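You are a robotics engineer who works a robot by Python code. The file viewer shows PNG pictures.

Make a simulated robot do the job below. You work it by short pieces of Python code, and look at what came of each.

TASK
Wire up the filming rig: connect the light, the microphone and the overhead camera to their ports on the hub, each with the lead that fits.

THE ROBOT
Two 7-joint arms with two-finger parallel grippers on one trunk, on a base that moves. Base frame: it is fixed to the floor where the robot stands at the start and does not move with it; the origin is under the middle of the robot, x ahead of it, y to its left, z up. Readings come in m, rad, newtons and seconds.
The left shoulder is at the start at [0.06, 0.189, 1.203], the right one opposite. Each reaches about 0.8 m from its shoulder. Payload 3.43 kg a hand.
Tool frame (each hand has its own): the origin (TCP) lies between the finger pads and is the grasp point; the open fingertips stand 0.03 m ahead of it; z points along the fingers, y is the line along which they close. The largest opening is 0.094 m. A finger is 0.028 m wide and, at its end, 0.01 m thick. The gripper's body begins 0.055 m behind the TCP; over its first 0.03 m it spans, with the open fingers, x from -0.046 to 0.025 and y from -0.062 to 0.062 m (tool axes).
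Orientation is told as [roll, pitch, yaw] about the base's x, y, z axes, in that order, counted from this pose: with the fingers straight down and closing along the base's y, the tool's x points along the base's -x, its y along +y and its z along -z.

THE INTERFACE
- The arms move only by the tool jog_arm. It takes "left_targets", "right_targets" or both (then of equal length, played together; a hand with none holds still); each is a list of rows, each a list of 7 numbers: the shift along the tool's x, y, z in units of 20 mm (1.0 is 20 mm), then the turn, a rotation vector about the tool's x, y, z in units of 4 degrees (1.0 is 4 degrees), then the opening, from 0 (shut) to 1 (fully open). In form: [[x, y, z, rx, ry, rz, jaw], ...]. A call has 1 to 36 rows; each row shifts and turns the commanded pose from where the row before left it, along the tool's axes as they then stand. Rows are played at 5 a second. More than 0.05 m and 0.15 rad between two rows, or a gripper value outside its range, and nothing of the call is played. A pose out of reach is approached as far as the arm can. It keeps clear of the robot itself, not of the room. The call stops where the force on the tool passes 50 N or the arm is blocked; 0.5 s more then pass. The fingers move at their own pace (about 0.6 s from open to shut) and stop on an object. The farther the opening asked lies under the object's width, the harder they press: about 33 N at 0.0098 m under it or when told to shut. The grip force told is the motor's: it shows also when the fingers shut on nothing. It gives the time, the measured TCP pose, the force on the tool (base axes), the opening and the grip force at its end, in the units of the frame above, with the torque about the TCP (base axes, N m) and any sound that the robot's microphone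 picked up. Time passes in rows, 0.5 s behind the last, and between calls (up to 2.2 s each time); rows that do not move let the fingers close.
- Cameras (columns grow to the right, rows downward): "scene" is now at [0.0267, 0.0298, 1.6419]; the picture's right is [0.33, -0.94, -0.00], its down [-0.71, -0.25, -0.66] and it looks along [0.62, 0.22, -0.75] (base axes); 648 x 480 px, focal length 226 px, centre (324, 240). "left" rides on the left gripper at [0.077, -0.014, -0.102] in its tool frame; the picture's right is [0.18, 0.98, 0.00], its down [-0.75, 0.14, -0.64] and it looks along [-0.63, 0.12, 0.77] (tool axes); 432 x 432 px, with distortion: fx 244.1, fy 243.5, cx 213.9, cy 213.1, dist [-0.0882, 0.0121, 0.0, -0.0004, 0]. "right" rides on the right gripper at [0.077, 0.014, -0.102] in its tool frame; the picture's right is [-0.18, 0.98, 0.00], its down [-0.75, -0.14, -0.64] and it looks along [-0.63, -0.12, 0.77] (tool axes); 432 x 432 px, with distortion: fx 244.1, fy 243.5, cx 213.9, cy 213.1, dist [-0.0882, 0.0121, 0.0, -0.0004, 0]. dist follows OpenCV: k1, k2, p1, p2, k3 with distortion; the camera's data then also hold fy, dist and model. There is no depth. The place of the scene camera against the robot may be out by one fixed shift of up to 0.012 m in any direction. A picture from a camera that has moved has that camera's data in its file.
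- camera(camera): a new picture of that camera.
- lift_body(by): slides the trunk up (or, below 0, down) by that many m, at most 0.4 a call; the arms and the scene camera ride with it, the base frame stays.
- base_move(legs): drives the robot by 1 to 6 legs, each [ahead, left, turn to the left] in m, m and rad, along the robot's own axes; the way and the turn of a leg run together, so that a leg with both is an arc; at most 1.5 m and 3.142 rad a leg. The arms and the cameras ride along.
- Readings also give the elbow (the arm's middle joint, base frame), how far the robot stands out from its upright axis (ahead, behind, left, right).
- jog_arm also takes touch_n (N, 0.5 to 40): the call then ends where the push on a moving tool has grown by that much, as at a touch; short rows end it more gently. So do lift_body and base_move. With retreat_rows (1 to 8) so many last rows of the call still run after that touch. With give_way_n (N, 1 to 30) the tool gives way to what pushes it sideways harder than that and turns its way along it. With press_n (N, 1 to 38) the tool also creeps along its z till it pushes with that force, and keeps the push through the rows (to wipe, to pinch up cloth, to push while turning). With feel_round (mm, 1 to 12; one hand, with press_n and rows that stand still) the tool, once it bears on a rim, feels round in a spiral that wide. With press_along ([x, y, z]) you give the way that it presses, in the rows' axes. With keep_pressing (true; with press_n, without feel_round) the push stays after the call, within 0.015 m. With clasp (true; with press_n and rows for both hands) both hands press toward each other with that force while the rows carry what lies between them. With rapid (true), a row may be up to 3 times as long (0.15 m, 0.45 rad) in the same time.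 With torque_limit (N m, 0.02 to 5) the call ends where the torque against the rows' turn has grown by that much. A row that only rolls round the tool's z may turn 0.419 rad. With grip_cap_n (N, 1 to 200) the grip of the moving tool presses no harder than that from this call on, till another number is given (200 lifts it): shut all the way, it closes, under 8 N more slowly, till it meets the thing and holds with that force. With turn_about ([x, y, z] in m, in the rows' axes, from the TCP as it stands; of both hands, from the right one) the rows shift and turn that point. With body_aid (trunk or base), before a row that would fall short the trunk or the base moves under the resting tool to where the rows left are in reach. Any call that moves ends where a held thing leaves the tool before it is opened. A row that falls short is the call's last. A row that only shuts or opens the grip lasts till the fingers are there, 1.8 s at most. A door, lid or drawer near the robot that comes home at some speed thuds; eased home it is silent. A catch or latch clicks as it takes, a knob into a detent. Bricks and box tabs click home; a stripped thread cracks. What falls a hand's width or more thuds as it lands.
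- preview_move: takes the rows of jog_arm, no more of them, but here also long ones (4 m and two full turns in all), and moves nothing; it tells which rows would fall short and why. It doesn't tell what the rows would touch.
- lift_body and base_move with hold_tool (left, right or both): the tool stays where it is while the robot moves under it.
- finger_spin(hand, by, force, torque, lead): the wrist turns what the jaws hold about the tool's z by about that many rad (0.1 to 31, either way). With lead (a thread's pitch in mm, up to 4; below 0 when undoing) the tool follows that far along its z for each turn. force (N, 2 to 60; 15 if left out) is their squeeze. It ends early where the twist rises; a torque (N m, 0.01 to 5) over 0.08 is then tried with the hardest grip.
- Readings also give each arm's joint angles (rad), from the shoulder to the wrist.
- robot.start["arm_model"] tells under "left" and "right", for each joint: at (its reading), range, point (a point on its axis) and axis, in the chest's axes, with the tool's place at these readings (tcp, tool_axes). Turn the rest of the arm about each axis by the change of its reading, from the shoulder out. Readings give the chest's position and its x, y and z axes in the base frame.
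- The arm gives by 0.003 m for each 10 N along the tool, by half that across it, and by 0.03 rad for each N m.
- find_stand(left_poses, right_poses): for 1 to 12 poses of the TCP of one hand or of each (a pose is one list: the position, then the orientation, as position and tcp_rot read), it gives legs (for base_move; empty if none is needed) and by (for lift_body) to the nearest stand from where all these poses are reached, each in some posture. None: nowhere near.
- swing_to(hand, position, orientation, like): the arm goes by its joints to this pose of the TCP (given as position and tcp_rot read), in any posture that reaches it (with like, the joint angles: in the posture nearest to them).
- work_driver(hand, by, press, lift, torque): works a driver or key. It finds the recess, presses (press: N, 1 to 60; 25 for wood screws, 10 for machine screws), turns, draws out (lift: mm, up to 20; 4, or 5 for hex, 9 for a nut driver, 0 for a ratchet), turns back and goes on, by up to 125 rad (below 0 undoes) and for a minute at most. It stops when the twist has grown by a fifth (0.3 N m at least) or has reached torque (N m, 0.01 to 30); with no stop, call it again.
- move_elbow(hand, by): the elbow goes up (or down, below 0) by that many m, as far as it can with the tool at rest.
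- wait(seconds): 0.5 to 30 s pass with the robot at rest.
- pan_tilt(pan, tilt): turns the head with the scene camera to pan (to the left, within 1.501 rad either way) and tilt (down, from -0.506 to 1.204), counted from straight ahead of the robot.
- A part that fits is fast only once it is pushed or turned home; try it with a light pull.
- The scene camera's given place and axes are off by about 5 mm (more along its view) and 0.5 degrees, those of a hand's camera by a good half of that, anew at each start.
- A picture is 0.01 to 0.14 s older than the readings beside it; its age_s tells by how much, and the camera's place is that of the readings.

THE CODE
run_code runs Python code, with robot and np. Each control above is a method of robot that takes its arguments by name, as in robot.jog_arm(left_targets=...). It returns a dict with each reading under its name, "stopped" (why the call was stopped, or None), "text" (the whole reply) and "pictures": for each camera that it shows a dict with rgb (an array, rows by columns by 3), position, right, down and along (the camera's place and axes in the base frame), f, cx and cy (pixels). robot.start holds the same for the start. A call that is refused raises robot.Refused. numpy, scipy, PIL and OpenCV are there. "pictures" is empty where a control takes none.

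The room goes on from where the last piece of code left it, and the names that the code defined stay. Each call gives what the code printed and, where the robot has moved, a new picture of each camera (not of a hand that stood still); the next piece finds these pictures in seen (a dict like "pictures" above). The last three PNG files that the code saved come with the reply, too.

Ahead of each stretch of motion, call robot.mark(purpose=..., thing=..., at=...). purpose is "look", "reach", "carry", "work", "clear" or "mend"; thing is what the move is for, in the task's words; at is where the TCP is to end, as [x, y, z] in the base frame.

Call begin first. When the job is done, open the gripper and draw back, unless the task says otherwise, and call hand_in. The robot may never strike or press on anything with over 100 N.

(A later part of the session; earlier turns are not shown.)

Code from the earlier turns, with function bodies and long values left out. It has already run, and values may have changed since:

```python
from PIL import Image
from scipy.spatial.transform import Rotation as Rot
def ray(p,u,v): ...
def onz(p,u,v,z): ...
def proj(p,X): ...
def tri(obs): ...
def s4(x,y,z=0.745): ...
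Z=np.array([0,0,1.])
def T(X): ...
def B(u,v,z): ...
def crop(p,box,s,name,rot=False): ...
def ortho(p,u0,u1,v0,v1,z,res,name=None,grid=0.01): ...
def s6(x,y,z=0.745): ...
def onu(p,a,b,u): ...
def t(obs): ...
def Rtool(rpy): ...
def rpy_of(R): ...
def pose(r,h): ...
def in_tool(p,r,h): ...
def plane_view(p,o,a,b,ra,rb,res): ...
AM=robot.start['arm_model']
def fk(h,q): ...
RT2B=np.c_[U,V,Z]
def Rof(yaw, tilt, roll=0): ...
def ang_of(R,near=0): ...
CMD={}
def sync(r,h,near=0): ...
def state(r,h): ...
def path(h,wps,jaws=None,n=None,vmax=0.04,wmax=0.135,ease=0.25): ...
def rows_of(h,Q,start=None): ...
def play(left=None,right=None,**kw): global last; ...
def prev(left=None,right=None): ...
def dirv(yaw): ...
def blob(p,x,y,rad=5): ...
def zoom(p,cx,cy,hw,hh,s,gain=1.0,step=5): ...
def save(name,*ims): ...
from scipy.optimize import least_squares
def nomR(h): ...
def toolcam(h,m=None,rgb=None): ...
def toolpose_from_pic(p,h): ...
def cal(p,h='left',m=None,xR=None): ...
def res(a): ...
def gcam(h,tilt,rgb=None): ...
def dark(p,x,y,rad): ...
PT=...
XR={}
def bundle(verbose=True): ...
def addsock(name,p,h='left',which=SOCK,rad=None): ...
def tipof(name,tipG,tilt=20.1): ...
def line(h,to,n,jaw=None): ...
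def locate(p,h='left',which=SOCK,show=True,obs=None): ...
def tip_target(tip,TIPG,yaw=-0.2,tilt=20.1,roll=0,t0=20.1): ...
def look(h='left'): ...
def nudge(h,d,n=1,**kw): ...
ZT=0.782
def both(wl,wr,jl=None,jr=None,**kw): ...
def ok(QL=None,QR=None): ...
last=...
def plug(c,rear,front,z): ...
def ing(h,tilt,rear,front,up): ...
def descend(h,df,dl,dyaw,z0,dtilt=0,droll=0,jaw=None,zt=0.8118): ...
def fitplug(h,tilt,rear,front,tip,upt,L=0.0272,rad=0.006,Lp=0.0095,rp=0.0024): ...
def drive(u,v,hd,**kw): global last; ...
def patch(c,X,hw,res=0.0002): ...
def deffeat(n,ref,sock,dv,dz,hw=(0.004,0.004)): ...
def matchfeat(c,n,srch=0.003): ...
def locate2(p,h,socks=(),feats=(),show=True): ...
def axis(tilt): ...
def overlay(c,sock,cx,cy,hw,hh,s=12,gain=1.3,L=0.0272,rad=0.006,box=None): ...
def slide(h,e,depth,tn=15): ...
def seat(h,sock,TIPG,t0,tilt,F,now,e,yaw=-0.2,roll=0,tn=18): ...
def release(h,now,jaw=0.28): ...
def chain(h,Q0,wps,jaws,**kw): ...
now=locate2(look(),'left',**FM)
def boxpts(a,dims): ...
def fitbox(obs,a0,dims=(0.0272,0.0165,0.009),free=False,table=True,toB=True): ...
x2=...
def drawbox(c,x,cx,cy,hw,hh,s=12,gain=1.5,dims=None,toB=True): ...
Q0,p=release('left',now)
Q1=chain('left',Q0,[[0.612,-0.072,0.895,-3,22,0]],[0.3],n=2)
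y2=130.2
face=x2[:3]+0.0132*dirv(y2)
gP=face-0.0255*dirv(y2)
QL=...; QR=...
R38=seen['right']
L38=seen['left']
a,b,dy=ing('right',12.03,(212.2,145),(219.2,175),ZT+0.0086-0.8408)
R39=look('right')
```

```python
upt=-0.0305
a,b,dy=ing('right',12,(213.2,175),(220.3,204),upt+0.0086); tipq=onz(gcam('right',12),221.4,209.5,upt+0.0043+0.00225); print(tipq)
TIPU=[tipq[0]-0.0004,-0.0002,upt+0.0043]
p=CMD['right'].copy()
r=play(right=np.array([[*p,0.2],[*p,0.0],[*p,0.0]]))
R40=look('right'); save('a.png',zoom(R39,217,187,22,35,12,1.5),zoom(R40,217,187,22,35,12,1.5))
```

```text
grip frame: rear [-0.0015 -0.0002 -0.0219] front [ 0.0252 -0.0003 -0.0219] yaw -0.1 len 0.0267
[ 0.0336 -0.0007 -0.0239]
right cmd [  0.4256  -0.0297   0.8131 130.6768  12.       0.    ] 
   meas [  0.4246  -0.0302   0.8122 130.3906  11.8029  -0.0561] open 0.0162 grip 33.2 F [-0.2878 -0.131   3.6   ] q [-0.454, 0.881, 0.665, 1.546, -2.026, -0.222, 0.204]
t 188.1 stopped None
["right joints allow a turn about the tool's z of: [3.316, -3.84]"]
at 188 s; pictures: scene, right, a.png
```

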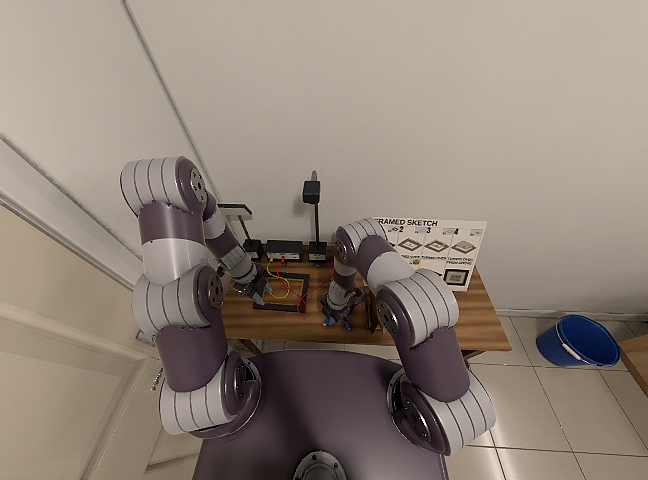

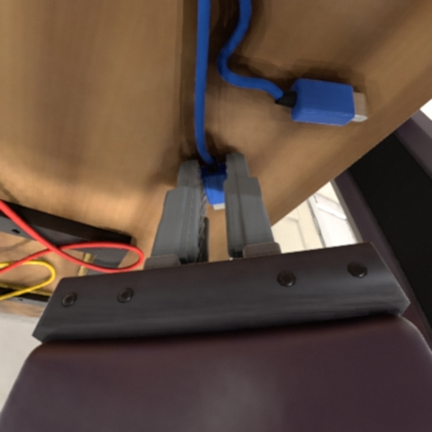

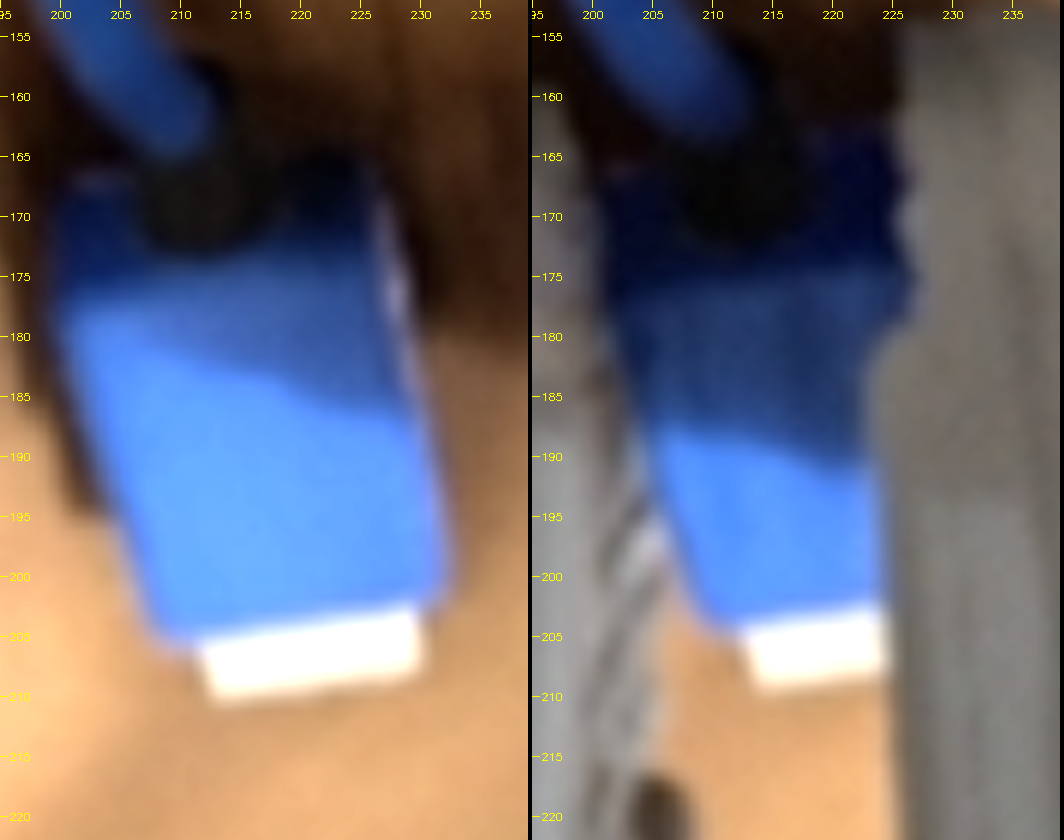

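```python
TIPU=[0.0331,0.0,-0.0267]
tg=tip_target(PT['camout']-[0.010,0,0],TIPU,tilt=12.5,t0=11.9); print(tg)
Q=path('right',[[0.435,-0.028,0.865,122,12,0],[0.51,-0.0,0.905,60,12,0],[tg[0]-0.025,tg[1]-0.003,tg[2]+0.025,5,12.5,0],tg],vmax=0.025,wmax=0.12)
if ok(None,Q):
    robot.mark(purpose="carry",thing="the blue plug to the overhead camera's OUT socket",at=list(B(0.649,0.034,0.852)))
    r=play(right=Q)
```

```text
[ 0.6314  0.0343  0.8524 -0.2    12.5     0.    ]
24 right hand would fall short: row 17, 18, 19, 20, 21, 22 (row 17: joint 5 at its end (1 is at the shoulder); short by 0.004 m and 0.052 rad; another posture of the arm reaches the last pose; with body_aid the robot looks for a place from which the rows are in reach)
at 188 s; pictures: scene
```

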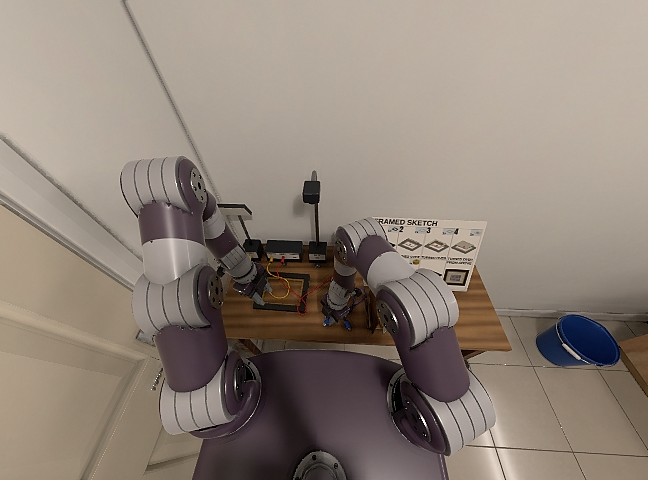

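```python
def chest(): return np.array(last['chest position']),np.array(last['chest axes']).T
def fkT(h,q,near=0):
    x,R,_=fk(h,q); o,C=chest(); return np.r_[T(C@x+o),ang_of(C@R,near)]
def ik(h,p,q0,w=0.02):
    o,C=chest(); X=B(*p[:3]); Rt=Rof(*p[3:6]); rg=np.array(AM[h]['range'])
    def res(q):
        x,R,_=fk(h,q); return np.r_[(C@x+o-X)*10,Rot.from_matrix(Rt.T@C@R).as_rotvec()*2,w*(q-q0)]
    s=least_squares(res,np.clip(q0,rg[:,0]+.02,rg[:,1]-.02),bounds=(rg[:,0]+.01,rg[:,1]-.01)); return s.x,np.abs(s.fun[:6]).max()
q0=np.array(last['right_joint angles'])
pa=np.array([0.433,-0.028,0.868,126,12,0]); qa,ea=ik('right',pa,q0)
pb=np.array([tg[0]-0.035,tg[1]-0.004,tg[2]+0.035,3,12.5,0]); qb,eb=ik('right',pb,np.array([-0.45,1.0,0.4,1.1,-0.3,0.45,0.7]))
print(qa,ea,qb,eb)
mid=[fkT('right',qa+(qb-qa)*k,126*(1-k)) for k in np.linspace(0,1,9)]
print(np.array(mid))
Q=path('right',[pa]+mid[1:-1]+[pb,tg],vmax=0.025,wmax=0.12); ok(None,Q)
```

```text
[-0.4427  0.7945  0.5015  1.7432 -2.1671 -0.25    0.4165] 0.00038404947366271107 [-0.5336  0.9439  0.4566  1.185  -0.2733  0.3744  0.7221] 4.331869152681317e-05
[[  0.433   -0.028    0.868  125.9989  12.0028  -0.011 ]
 [  0.4754  -0.0135   0.8668 110.6252   9.653   -4.774 ]
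 [  0.5137  -0.0051   0.8688  95.0476   9.1939  -9.0022]
 [  0.5459  -0.0012   0.8727  79.136   10.2836 -11.9882]
 [  0.5705   0.0002   0.877   63.0132  12.2907 -13.1893]
 [  0.5872   0.0018   0.8808  47.0349  14.3451 -12.3465]
 [  0.5963   0.0059   0.8836  31.602   15.5257  -9.555 ]
 [  0.5989   0.0148   0.8855  16.9376  15.0763  -5.2305]
 [  0.5964   0.0303   0.8874   3.      12.4988  -0.0007]]
26 every row is in reach
at 188 s; pictures: scene
```

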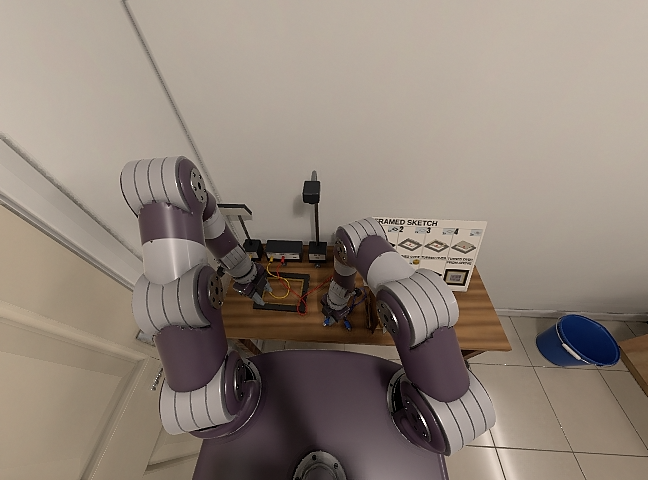

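```python
robot.mark(purpose="carry",thing="the blue plug to the overhead camera's OUT socket",at=list(B(0.649,0.034,0.852)))
r=play(right=Q)
Ln=look('left')
Image.fromarray(np.asarray(Ln['rgb']).astype('uint8')).resize((864,864),Image.BICUBIC).save('a.png')
```

```text
right cmd [ 0.6314  0.0343  0.8524 -0.2    12.5     0.    ] 
   meas [ 0.6306  0.0342  0.8515 -0.0355 12.4332  0.1119] open 0.0162 grip 33.1 F [ 0.2723 -0.293  -0.2   ] q [-0.511, 1.316, -0.005, 1.251, -0.271, 0.4, 0.747]
t 193.8 stopped None
["right joints allow a turn about the tool's z of: [2.269, -3.665]"]
at 194 s; pictures: scene, right, a.png
```

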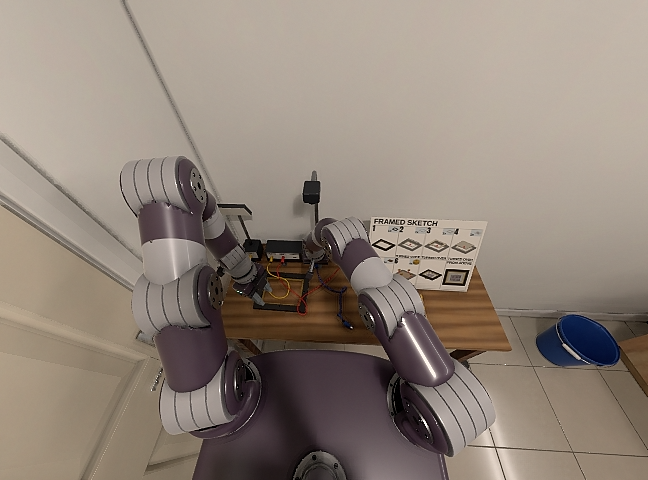

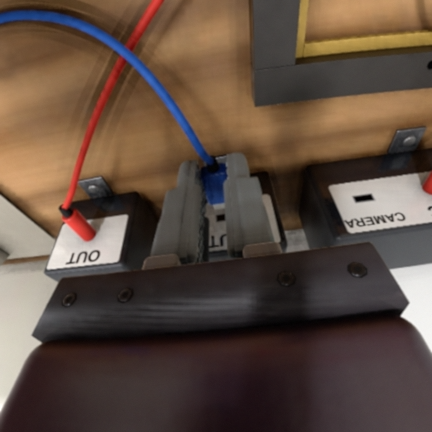

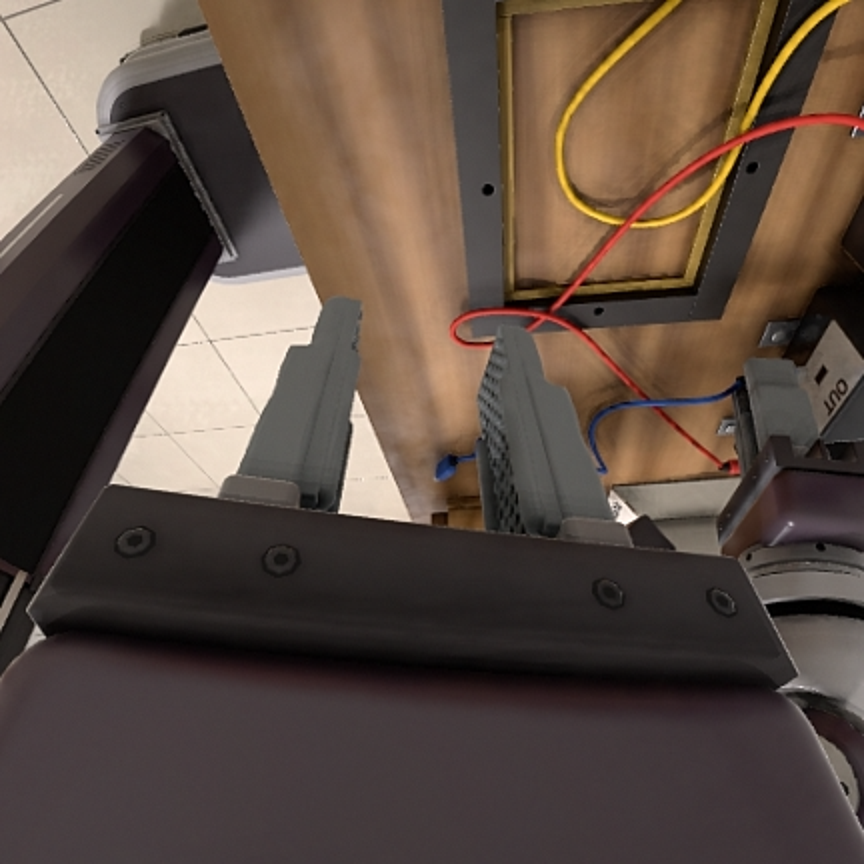

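```python
R41=seen['right']; S41=seen['scene']
deffeat('mic_txt','L36','micout',0.0,0.0195,(0.015,0.0055))
FU=dict(socks=['hcam'],feats=['mic_txt','cam_txt','hub_lr','co_ll'])
now=locate2(R41,'right',**FU); e=tipof('now',TIPU,11.9)-PT['camout']; print('tip err',e)
save('a.png',zoom(Ln,228,232,20,14,20,1.8),zoom(S41,345,312,18,24,16,1.8))
save('b.png',zoom(R40,217,195,22,35,12,1.5),zoom(R41,217,195,22,35,12,1.8))
```

```text
['hcam', ('mic_txt', 0.95), ('cam_txt', 0.9), ('hub_lr', 0.98), ('co_ll', 0.98)] cost 12.0 pose [0.6302 0.0338 0.8512] [-0.0195 12.4352 -0.0206]
tip err [-0.0112 -0.0004 -0.0013]
at 194 s; pictures: a.png, b.png
```

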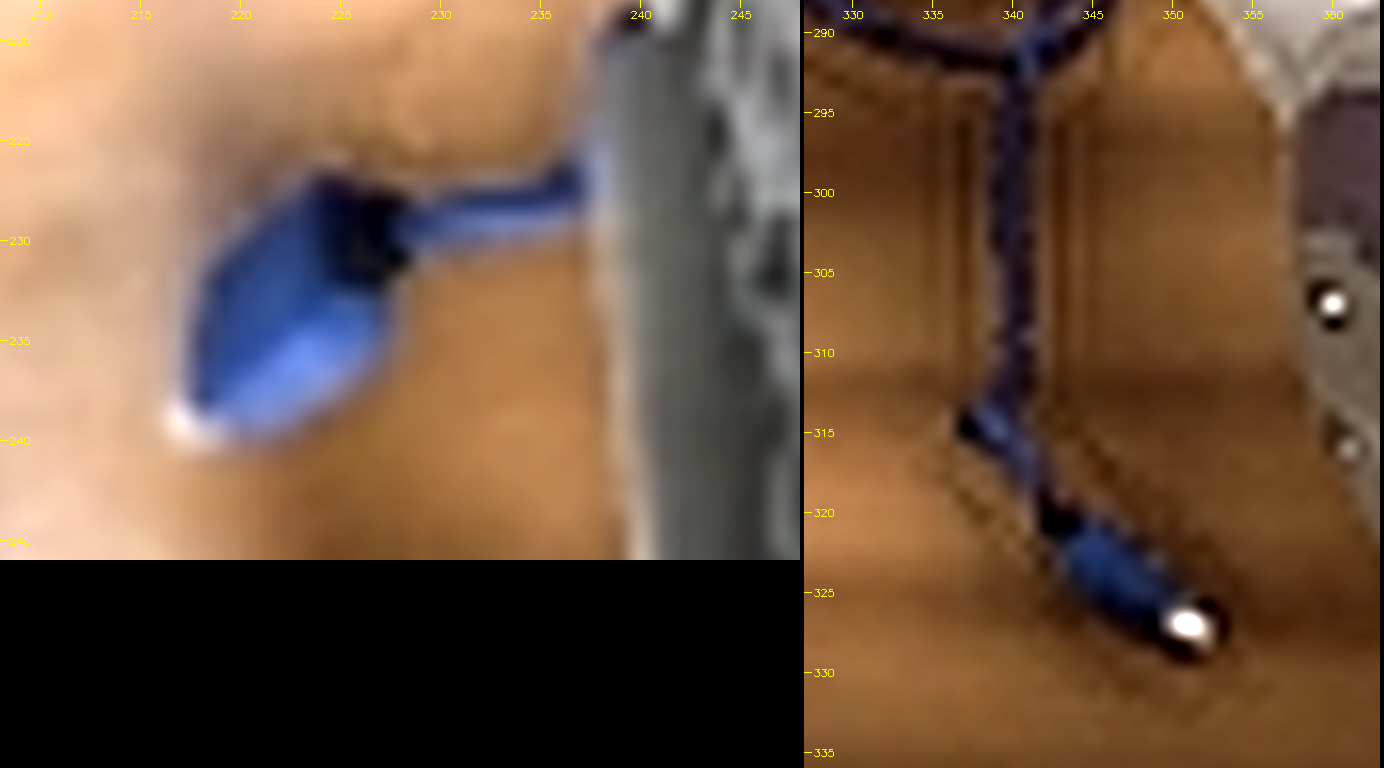

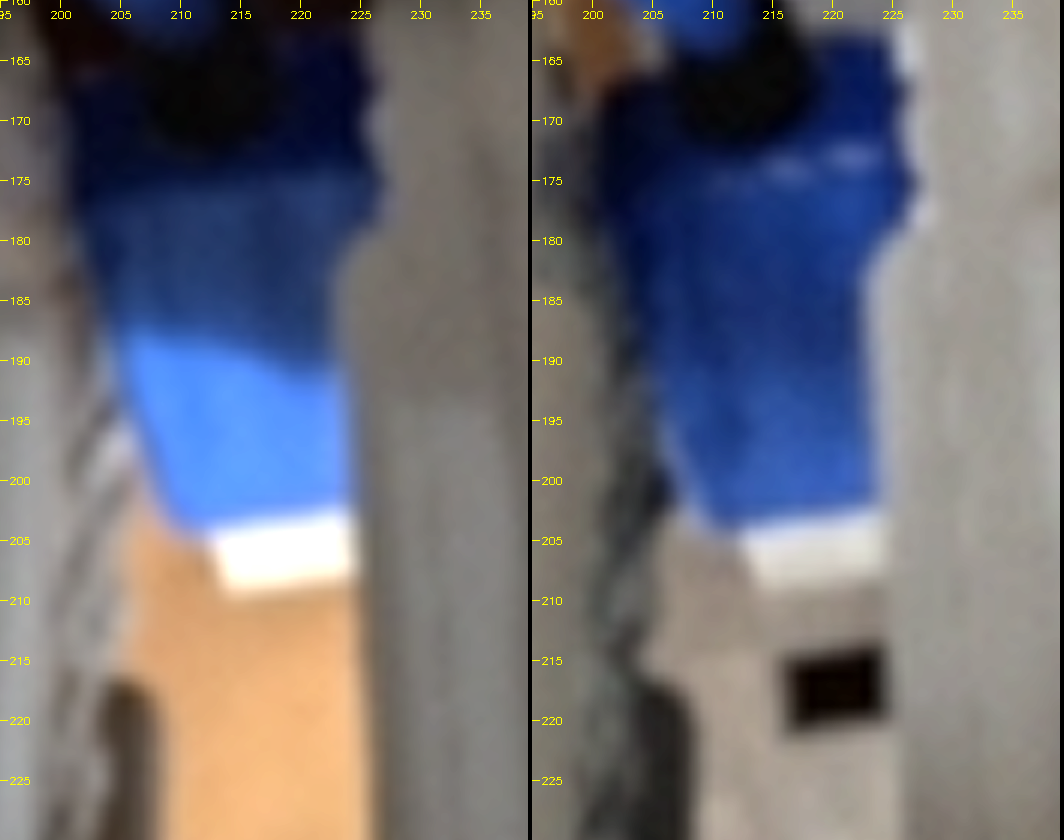

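```python
robot.mark(purpose="work",thing="the blue plug into the overhead camera's OUT socket",at=list(B(0.649,0.034,0.852)))
r=nudge('right',[0.0088,0.0004,0.0013,-0.2,0.5,0],2)
Rn=look('right'); now=locate2(Rn,'right',**FU); e=tipof('now',TIPU,11.9)-PT['camout']; print('tip err',e)
im1=zoom(Rn,217,195,22,35,12,1.8)
if np.linalg.norm(e[1:])<0.0016:
    r=play(right=line('right',CMD['right'],2),press_n=16,feel_round=4,press_along=axis(12.9))
    Rn=look('right'); now=locate2(Rn,'right',**FU); e=tipof('now',TIPU,11.9)-PT['camout']; print('tip err',e)
save('a.png',im1,zoom(Rn,217,195,22,35,12,1.8))
```

```text
right cmd [ 0.6402  0.0347  0.8537 -0.4    13.      0.    ] 
   meas [ 0.6391  0.0342  0.8544 -0.5185 12.8916  0.    ] open 0.0162 grip 32.7 F [-0.4033  0.5809 -0.5   ] q [-0.504, 1.332, -0.017, 1.218, -0.267, 0.422, 0.742]
t 194.6 stopped None
["right joints allow a turn about the tool's z of: [2.269, -3.665]"]
['hcam', ('mic_txt', 0.95), ('cam_txt', 0.91), ('hub_lr', 0.98), ('co_ll', 0.98)] cost 6.8 pose [0.6392 0.0336 0.8543] [-0.4884 12.9086 -0.056 ]
tip err [-0.002  -0.001   0.0021]
at 195 s; pictures: scene, right, a.png
```

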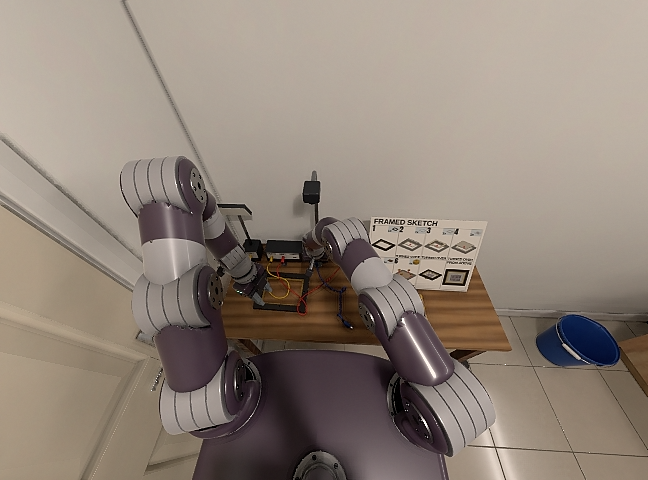

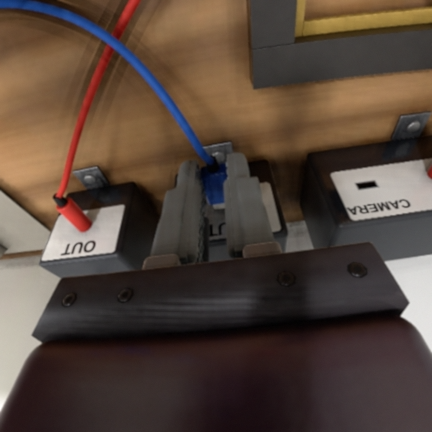

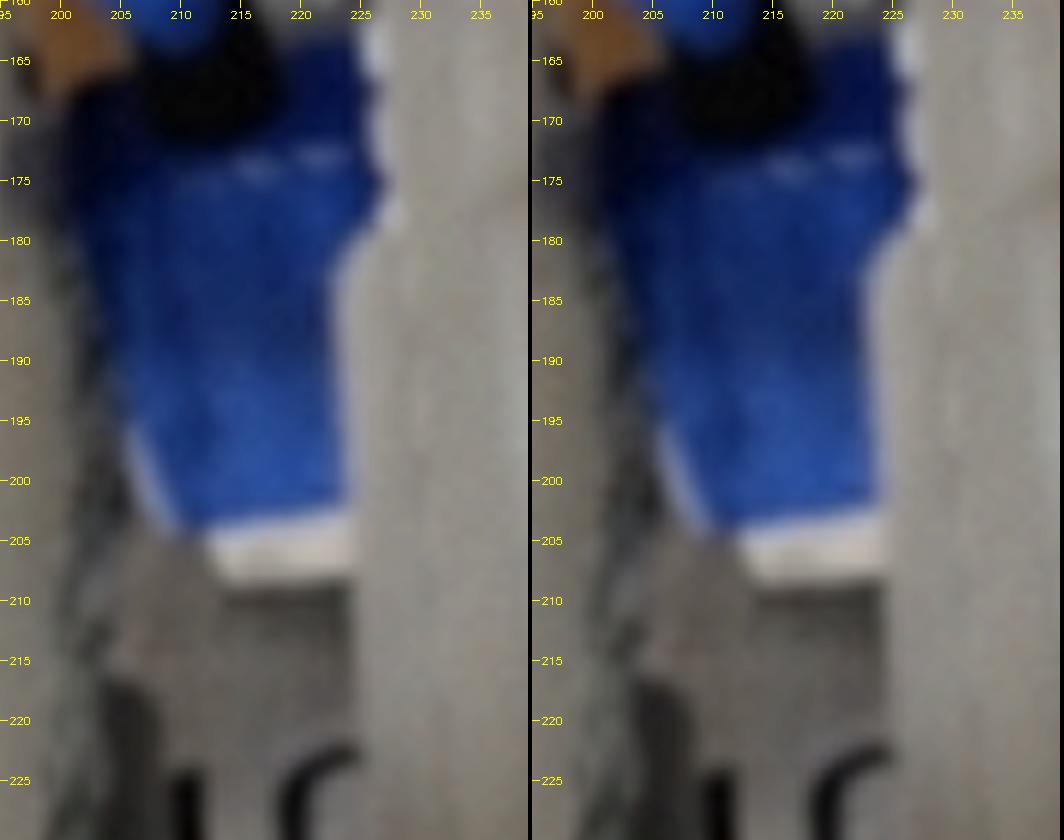

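```python
r=nudge('right',[0.0005,0.0009,-0.002,0.2,0,0],1)
Rn=look('right'); now=locate2(Rn,'right',**FU); e=tipof('now',TIPU,11.9)-PT['camout']; print('tip err',e)
im1=zoom(Rn,217,195,22,35,12,1.8)
if np.linalg.norm(e[1:])<0.002:
    r=play(right=line('right',CMD['right'],2),press_n=16,feel_round=4,press_along=axis(12.9))
    Rn=look('right'); now=locate2(Rn,'right',**FU); e=tipof('now',TIPU,11.9)-PT['camout']; print('tip err',e)
save('a.png',im1,zoom(Rn,217,195,22,35,12,1.8))
```

```text
right cmd [ 0.6407  0.0356  0.8517 -0.2    13.      0.    ] 
   meas [ 0.6401  0.0336  0.8523 -0.5185 13.0061  0.    ] open 0.0162 grip 33.5 F [-1.9001  0.2819  1.1   ] q [-0.506, 1.34, -0.019, 1.206, -0.267, 0.426, 0.742]
t 195.1 stopped None
["right joints allow a turn about the tool's z of: [2.269, -3.665]"]
['hcam', ('mic_txt', 0.94), ('cam_txt', 0.91), ('hub_lr', 0.99), ('co_ll', 0.97)] cost 6.1 pose [0.6399 0.0344 0.8524] [-0.4855 12.9916 -0.0829]
tip err [-0.0012 -0.0001  0.0003]
right cmd [ 0.6407  0.0356  0.8517 -0.2    13.      0.    ] 
   meas [ 0.6518  0.0343  0.8544 -0.0146  9.9124 -0.3951] open 0.0161 grip 32.9 F [-4.8051  0.1762  4.5   ] q [-0.487, 1.405, -0.059, 1.089, -0.162, 0.56, 0.616]
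t 203.3 stopped stopped in row 2 (right hand): it sank and bears again, or is held from two sides; the commanded pose is now the measured one
["right joints allow a turn about the tool's z of: [2.269, -3.491]", 'the right tool went since the first touch: [0.005, 0.0058, 0.0016]', 'heard: snap', 'stopped in row 2 (right hand): it sank and bears again, or is held from two sides; the commanded pose is now the measured one']
['hcam', ('mic_txt', 0.93), ('cam_txt', 0.92), ('hub_lr', 0.99), ('co_ll', 0.97)] cost 8.1 pose [0.6503 0.0345 0.854 ] [-0.1546  9.8805 -0.5546]
tip err [ 0.0077 -0.0001  0.0001]
at 203 s; pictures: scene, right, a.png
```

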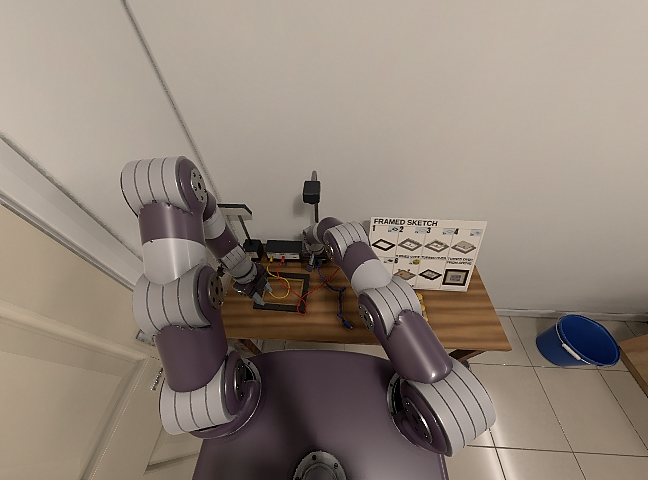

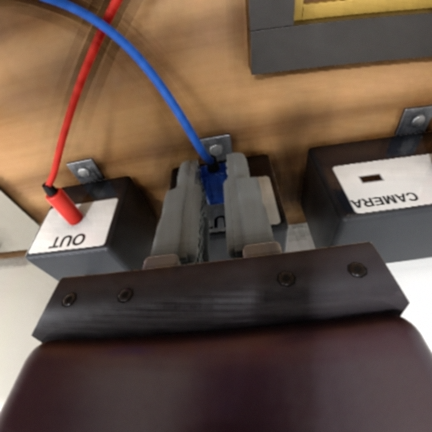

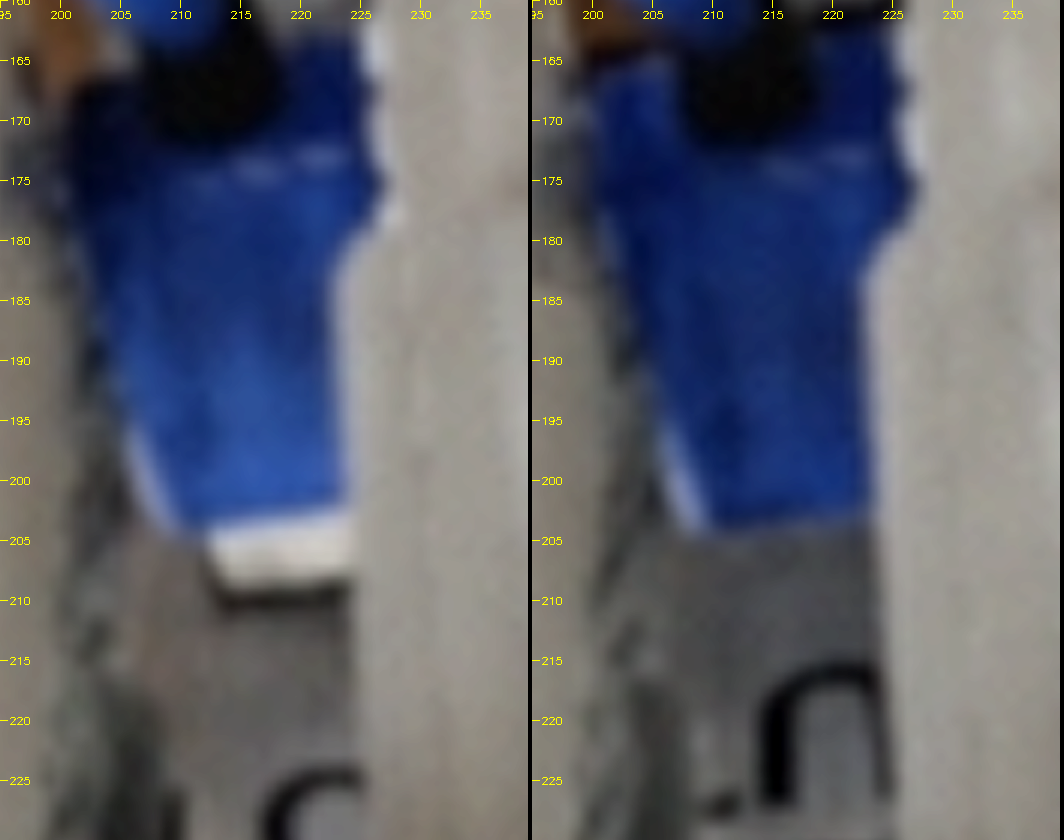

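```python
CMD['right']=now.copy()
r=nudge('right',[-0.0052,0,-0.0005,0,1.0,0.3],2)
now=locate2(look('right'),'right',**FU); e=tipof('now',TIPU,11.9)-PT['camout']; print('tip err',e)
Ln=look('left'); Sn=look('scene')
save('a.png',zoom(Ln,228,232,20,14,20,1.8),zoom(Sn,340,300,26,34,12,1.8))
```

```text
right cmd [ 0.6451  0.0345  0.8535 -0.1546 10.8805 -0.2546] 
   meas [ 0.65    0.0358  0.8535 -0.1057 11.4592 -0.2246] open 0.0161 grip 33.3 F [ 5.8203  0.4942 -1.6   ] q [-0.496, 1.374, -0.037, 1.138, -0.211, 0.497, 0.67]
t 204.0 stopped None
["right joints allow a turn about the tool's z of: [2.269, -3.665]"]
['hcam', ('mic_txt', 0.94), ('cam_txt', 0.92), ('hub_lr', 0.99), ('co_ll', 0.97)] cost 10.6 pose [0.6495 0.0344 0.8532] [-0.231  11.5256 -0.392 ]
tip err [ 0.0076 -0.0001  0.0002]
at 204 s; pictures: scene, a.png
```

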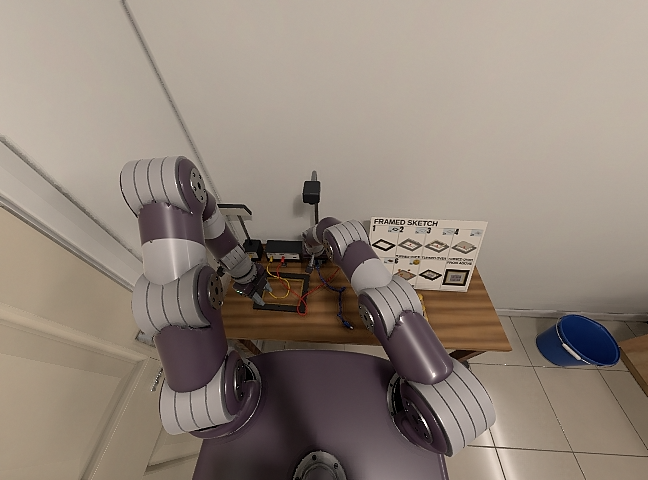

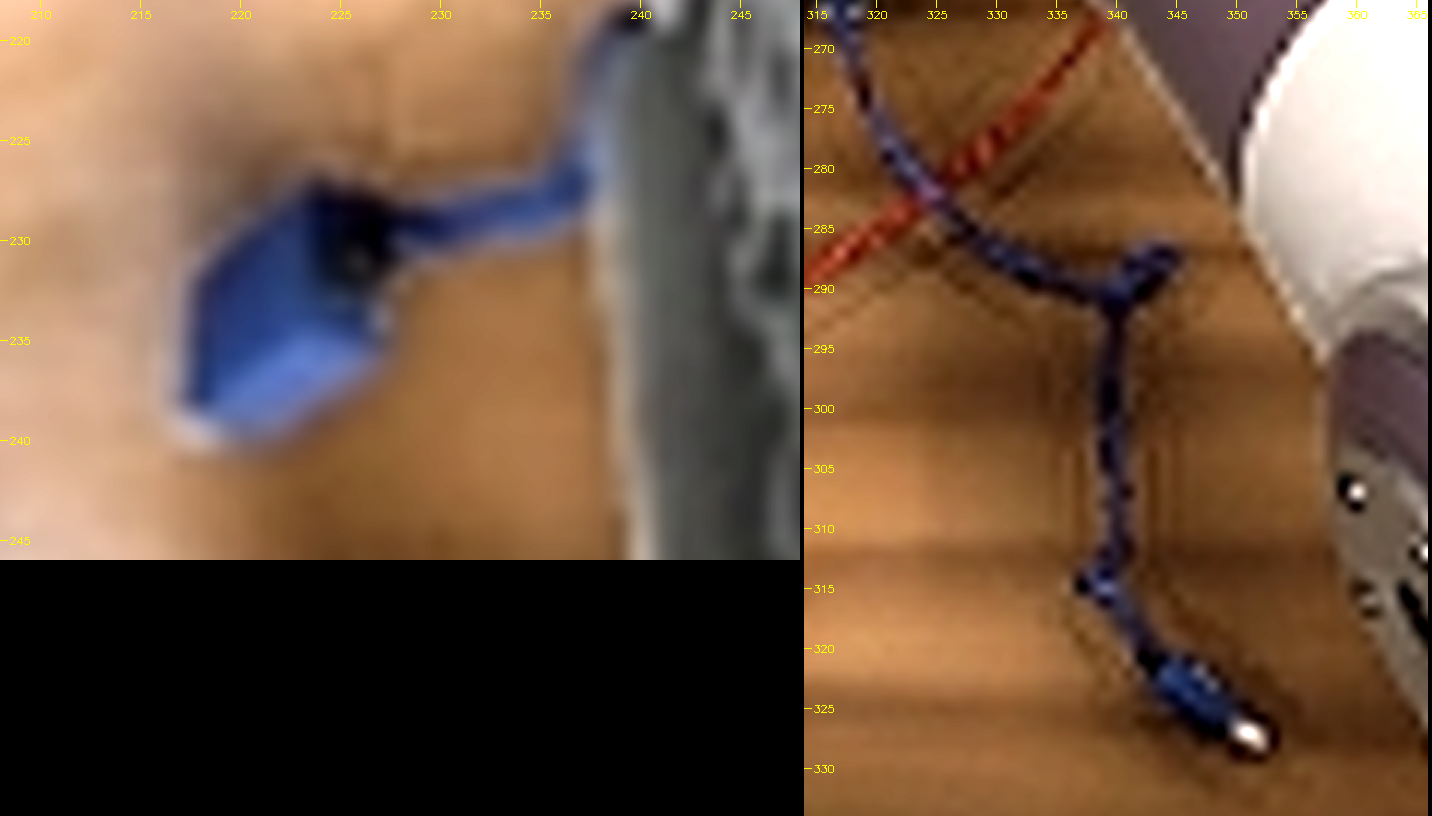

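```python
cl=cal(Ln)
x1=fitbox([(cl,(-1,-1,-1),(223.3,227)),(cl,(1,-1,-1),(218,232)),(cl,(1,-1,1),(217.5,238.7)),(cl,(-1,-1,1),(223.5,234)),(cl,(-1,1,1),(227.3,235.5)),(cl,(1,1,1),(221,240.3))],[0.405,-0.095,0.79,-135,0,0],dims=(0.0265,0.009,0.0161))
y1=x1[3]; g1=x1[:3]-0.012*dirv(y1)
robot.mark(purpose="clear",thing="the blue plug in the overhead camera",at=list(B(0.42,-0.32,1.02)))
Q0,p=release('right',now,0.34); Q1=chain('right',Q0,[[0.622,0.03,0.90,0,12,0],[0.51,-0.08,0.98,0,8,0],[0.42,-0.33,1.03,0,0,0]],[0.34,0.4,0.6])
QR=np.vstack([Q0,Q1])
if ok(None,QR): r=play(right=QR)
CMD['left']=np.array([0.4395,0.1995,0.9645,-110.2,12.1,0.8])
def jpath(h,pb,qguess,k=7,**kw):
    qa=np.array(last[h+'_joint angles']); qb,eb=ik(h,np.array(pb,float),np.array(qguess,float)); y0=CMD[h][3]
    mid=[fkT(h,qa+(qb-qa)*a,y0+(pb[3]-y0)*a) for a in np.linspace(0,1,k)]; print(qa,qb,eb); print(np.array(mid)); return mid[1:-1]+[pb]
pb=[g1[0],g1[1]+0.005,0.875,y1,12,0]
w=jpath('left',pb,[-0.7,0.9,0.5,1.2,0.0,0.6,-1.7])
Q=path('left',w+[[g1[0],g1[1],0.845,y1,12,0]],jaws=[0.42]*(len(w)+1),vmax=0.035); ok(Q)
Q2=path('left',[[g1[0]+0.01,g1[1]+0.08,0.92,y1+5,12,0],[g1[0],g1[1],0.845,y1,12,0]],jaws=[0.42,0.42],vmax=0.035); ok(Q2)
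```

```text
centre [ 0.4058 -0.0906  0.7919] yaw,pitch,roll [-123.8662   -8.35      0.5633] [] cost 2.6
18 every row is in reach
right cmd [ 0.42 -0.33  1.03  0.   -0.    0.  ] 
   meas [ 0.4217 -0.3274  1.0277 -0.003  -0.0573  0.1146] open 0.056 grip 0.0 F [-0.9893  0.0363 -0.3   ] q [0.424, 0.389, 0.154, 2.262, 0.01, 0.337, -0.44]
t 208.8 stopped None
["right joints allow a turn about the tool's z of: [3.316, -2.618]"]
[ 0.236  0.696  0.035  2.281 -2.452 -0.295  0.311] [-0.6357  0.5096  1.0249  1.3004  0.6294  0.3615 -2.118 ] 0.0006411315043559507
[[   0.438     0.1981    0.966  -110.0125   12.0089    1.1225]
 [   0.4928    0.1639    0.9522 -111.8033    6.4548    9.1685]
 [   0.5242    0.1327    0.9385 -114.0347   -0.0029   12.2361]
 [   0.5284    0.098     0.9225 -115.9531   -4.2742   10.6431]
 [   0.5068    0.0534    0.9042 -117.6405   -4.0511    6.1871]
 [   0.4653   -0.0047    0.8866 -120.1157    1.5594    1.5917]
 [   0.4125   -0.0757    0.875  -123.8677   11.9855   -0.0185]]
15 every row is in reach
13 every row is in reach
at 209 s; pictures: scene, right
```

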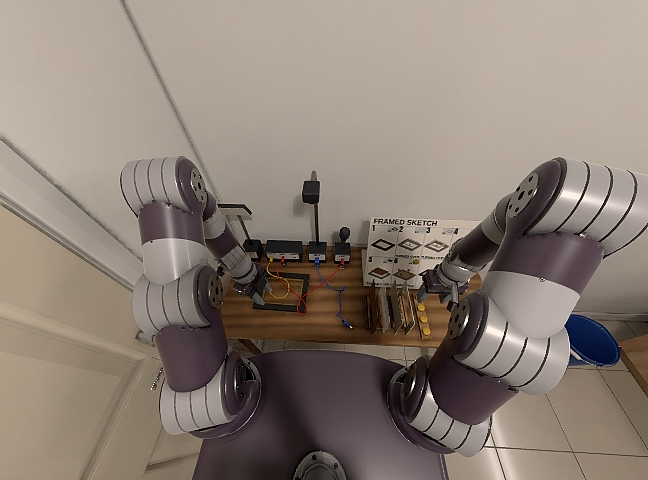

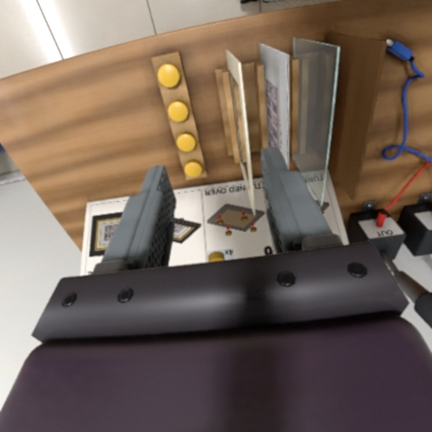

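```python
R42=seen['right']; S42=seen['scene']
robot.mark(purpose="reach",thing="the blue lead's last plug",at=list(B(g1[0],g1[1],0.813)))
r=play(Q2)
L43=look(); print(T(toolpose_from_pic(L43,'left')[0]))
save('a.png',zoom(L43,215,140,45,50,9,1.5),zoom(R42,400,60,30,30,10,1.5))
```

```text
left cmd [   0.4124   -0.0807    0.845  -123.8662   12.        0.    ] 
   meas [   0.4161   -0.0804    0.8472 -124.0365   11.8029    0.0561] open 0.039 grip 0.1 F [0.1517 0.2775 0.1   ] q [-0.648, 1.058, 0.148, 1.855, -1.871, -0.215, 0.368]
t 212.6 stopped None
["left joints allow a turn about the tool's z of: [4.189, -2.618]"]
[ 0.4153 -0.0806  0.8452]
at 213 s; pictures: scene, left, a.png
```

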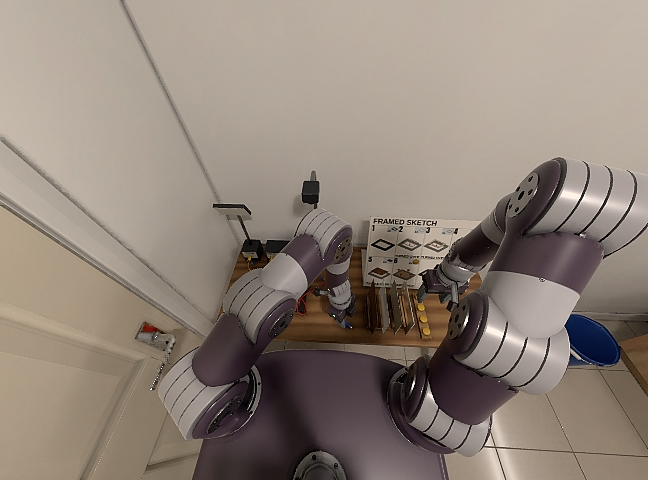

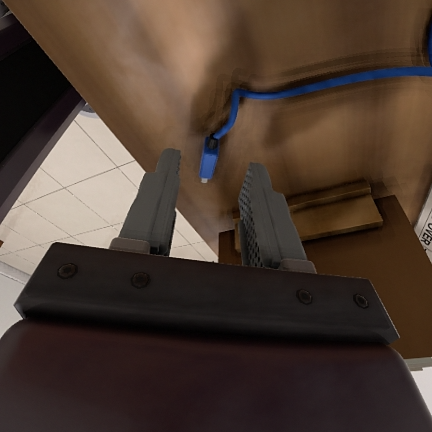

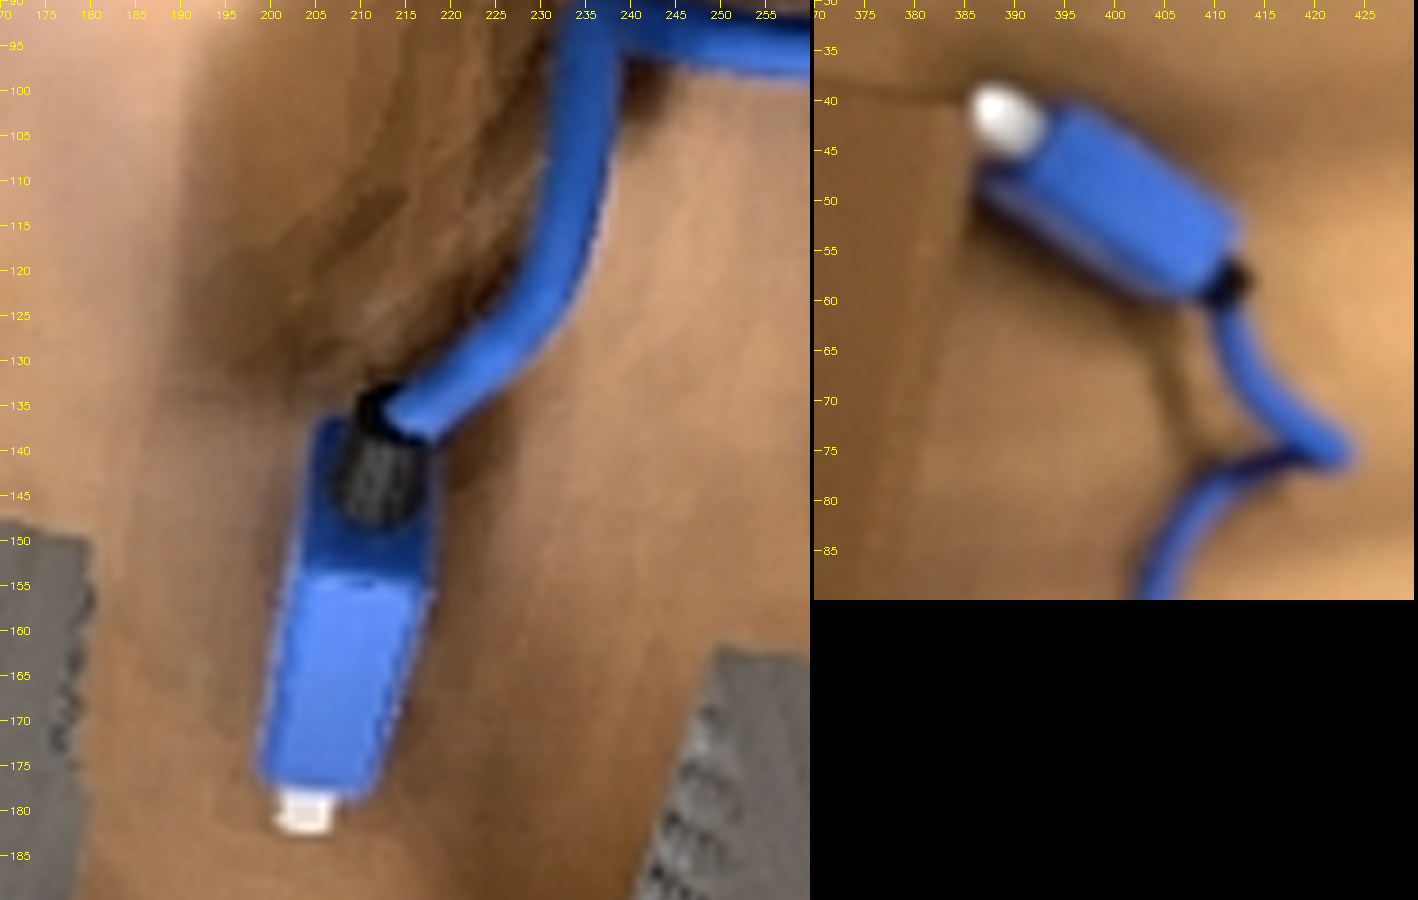

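```python
c43=cal(L43); c42=cal(R42,'right'); DE=(0.0268,0.009,0.0161)
x1=fitbox([(c43,(-1,-1,1),(202.7,153.5)),(c43,(-1,1,1),(217.8,155)),(c43,(1,-1,1),(198.5,177.3)),(c43,(1,1,1),(211.3,179)),(c43,(-1,-1,-1),(205.3,136)),(c42,(1,1,1),(390.5,46.5)),(c42,(1,-1,1),(396,39.5)),(c42,(-1,1,1),(407,60.3)),(c42,(-1,-1,1),(413,52.5))],x1[:6],dims=DE)
save('a.png',drawbox(c43,x1,210,160,20,30,12,dims=DE),drawbox(c42,x1,400,50,22,20,12,dims=DE))
def Rright(f,roll):
    # right tool z against the plug's forward f (table frame); roll 0: camera up, closing level
    z=-np.array(f,float); z/=np.linalg.norm(z); x=Z-z*(Z@z); x/=np.linalg.norm(x); R=np.c_[x,np.cross(z,x),z]
    return RT2B@R@Rot.from_euler('z',roll,degrees=True).as_matrix()
def ikR(h,X,Rt,q0,w=0.01):
    o,C=chest(); rg=np.array(AM[h]['range']); q0=np.array(q0,float)
    def res(q):
        x,R,_=fk(h,q); return np.r_[(C@x+o-X)*10,Rot.from_matrix(Rt.T@C@R).as_rotvec()*2,w*(q-q0)]
    s=least_squares(res,np.clip(q0,rg[:,0]+.02,rg[:,1]-.02),bounds=(rg[:,0]+.01,rg[:,1]-.01)); return s.x,np.abs(s.fun[:6]).max()
qr=np.array(last['right_joint angles']); print(qr)
for yw,pt in ((-90,25),(-90,35),(-100,30),(-80,30)):
    f=dirv(yw)*np.cos(np.radians(pt))+Z*np.sin(np.radians(pt)); F0=np.array([0.46,-0.03,0.97])
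    for roll in (-90,0,90):
        q,e_=ikR('right',B(*(F0+f*0.025)),Rright(f,roll),[0.0,0.3,0.5,1.8,1.5,-1.0,0.0]); print(yw,pt,roll,q,round(e_,3))
    q,e_=ik('left',np.r_[F0+[0,0.03,0.01],yw,pt+14,0],np.array(last['left_joint angles'])); print('  left',q,round(e_,3))
```

```text
centre [ 0.4053 -0.0923  0.7897] yaw,pitch,roll [-124.3337   -8.4246   -0.8314] [] cost 26.3
[ 0.424  0.389  0.154  2.262  0.01   0.337 -0.44 ]
-90 25 -90 [ 0.0323  1.0437 -0.1895  2.3118  1.5482  0.9499 -1.599 ] 0.364
-90 25 0 [ 0.0325  1.0441 -0.1896  2.3118  1.5481  0.9499 -0.0286] 0.364
-90 25 90 [ 0.0326  1.0443 -0.1901  2.3125  1.5483  0.9499  1.5418] 0.364
  left [-0.1249  0.6954  0.2126  2.1385 -1.5598 -0.6756  0.1525] 0.0
-90 35 -90 [ 0.023   0.8647  0.1238  2.1508  1.5413  0.9499 -1.5677] 0.017
-90 35 0 [ 0.0233  0.8803  0.0957  2.1666  1.5433  0.9499 -0.0009] 0.017
-90 35 90 [0.0233 0.8936 0.0709 2.1808 1.5453 0.9499 1.5664] 0.017
  left [-0.0417  0.7663  0.236   2.1063 -1.5536 -0.8557  0.0447] 0.0
-100 30 -90 [ 0.018   0.0465  1.4343  1.4068  1.5714  0.9499 -1.276 ] 0.146
-100 30 0 [0.0182 0.0487 1.4315 1.4088 1.5721 0.9499 0.293 ] 0.146
-100 30 90 [0.0182 0.0496 1.43   1.4105 1.5728 0.9499 1.8626] 0.146
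  left [-0.0818  0.7891  0.1485  2.0697 -1.7935 -0.7904  0.1893] 0.0
-80 30 -90 [ 0.011   1.0574 -0.2098  2.2284  1.3609  0.9499 -1.5056] 0.216
-80 30 0 [ 0.0112  1.0578 -0.2098  2.2283  1.3609  0.9499  0.0649] 0.216
-80 30 90 [ 0.0113  1.0577 -0.2099  2.2287  1.3611  0.9499  1.6352] 0.216
  left [-0.0968  0.66    0.3203  2.1636 -1.2935 -0.77   -0.0016] 0.0
at 213 s; pictures: a.png
```

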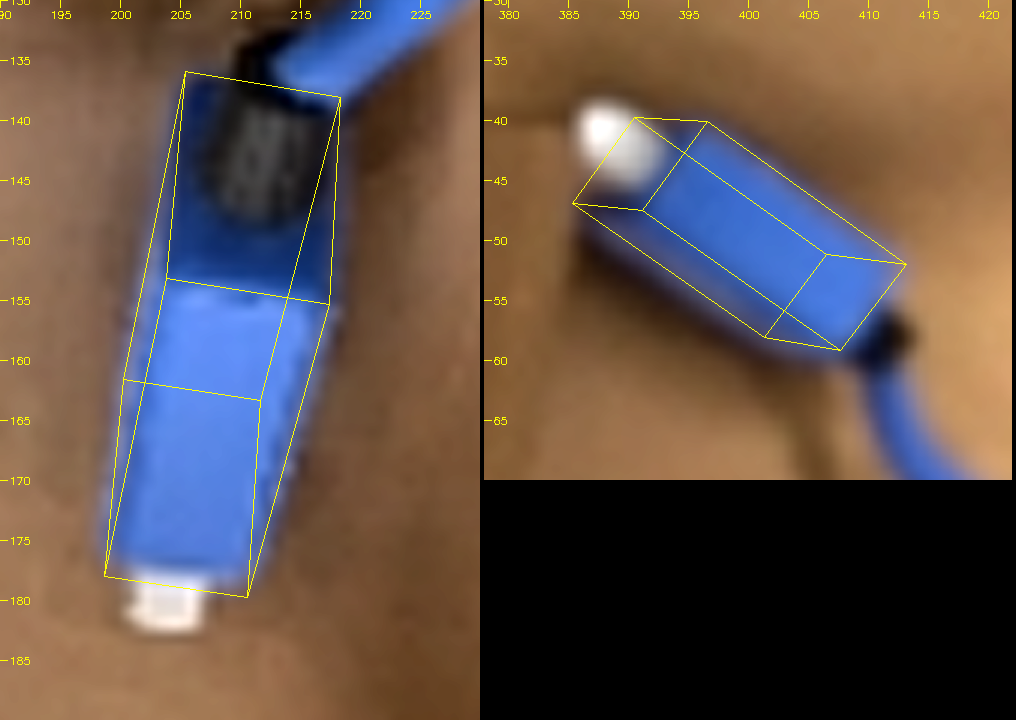

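```python
cur=np.array([0.4157,-0.0805,0.8458]); dd=np.array([0.413,-0.081,0])-[cur[0],cur[1],0]
r=descend('left',dd@dirv(-124),dd@dirv(-34),-0.3,0.8458,dtilt=-5.8,jaw=0.32,zt=0.812)
L44=look(); print(T(toolpose_from_pic(L44,'left')[0]))
save('a.png',zoom(L44,213,190,28,38,12,1.6))
```

```text
left cmd [   0.4098   -0.0812    0.8082 -124.1662    6.2       0.    ] 
   meas [   0.4118   -0.081     0.8115 -123.9276    6.0161    0.057 ] open 0.03 grip 0.0 F [0.3611 0.199  0.5   ] q [-0.712, 1.168, 0.127, 1.801, -1.866, -0.108, 0.422]
t 215.3 stopped stopped in row 10 (left hand): the force on the tool changed by as much as was asked; the commanded pose now lies on the row's line, as far along as the tool got
["left joints allow a turn about the tool's z of: [4.363, -2.793]", "stopped in row 10 (left hand): the force on the tool changed by as much as was asked; the commanded pose now lies on the row's line, as far along as the tool got"]
[ 0.411  -0.0806  0.8101]
at 215 s; pictures: scene, left, a.png
```

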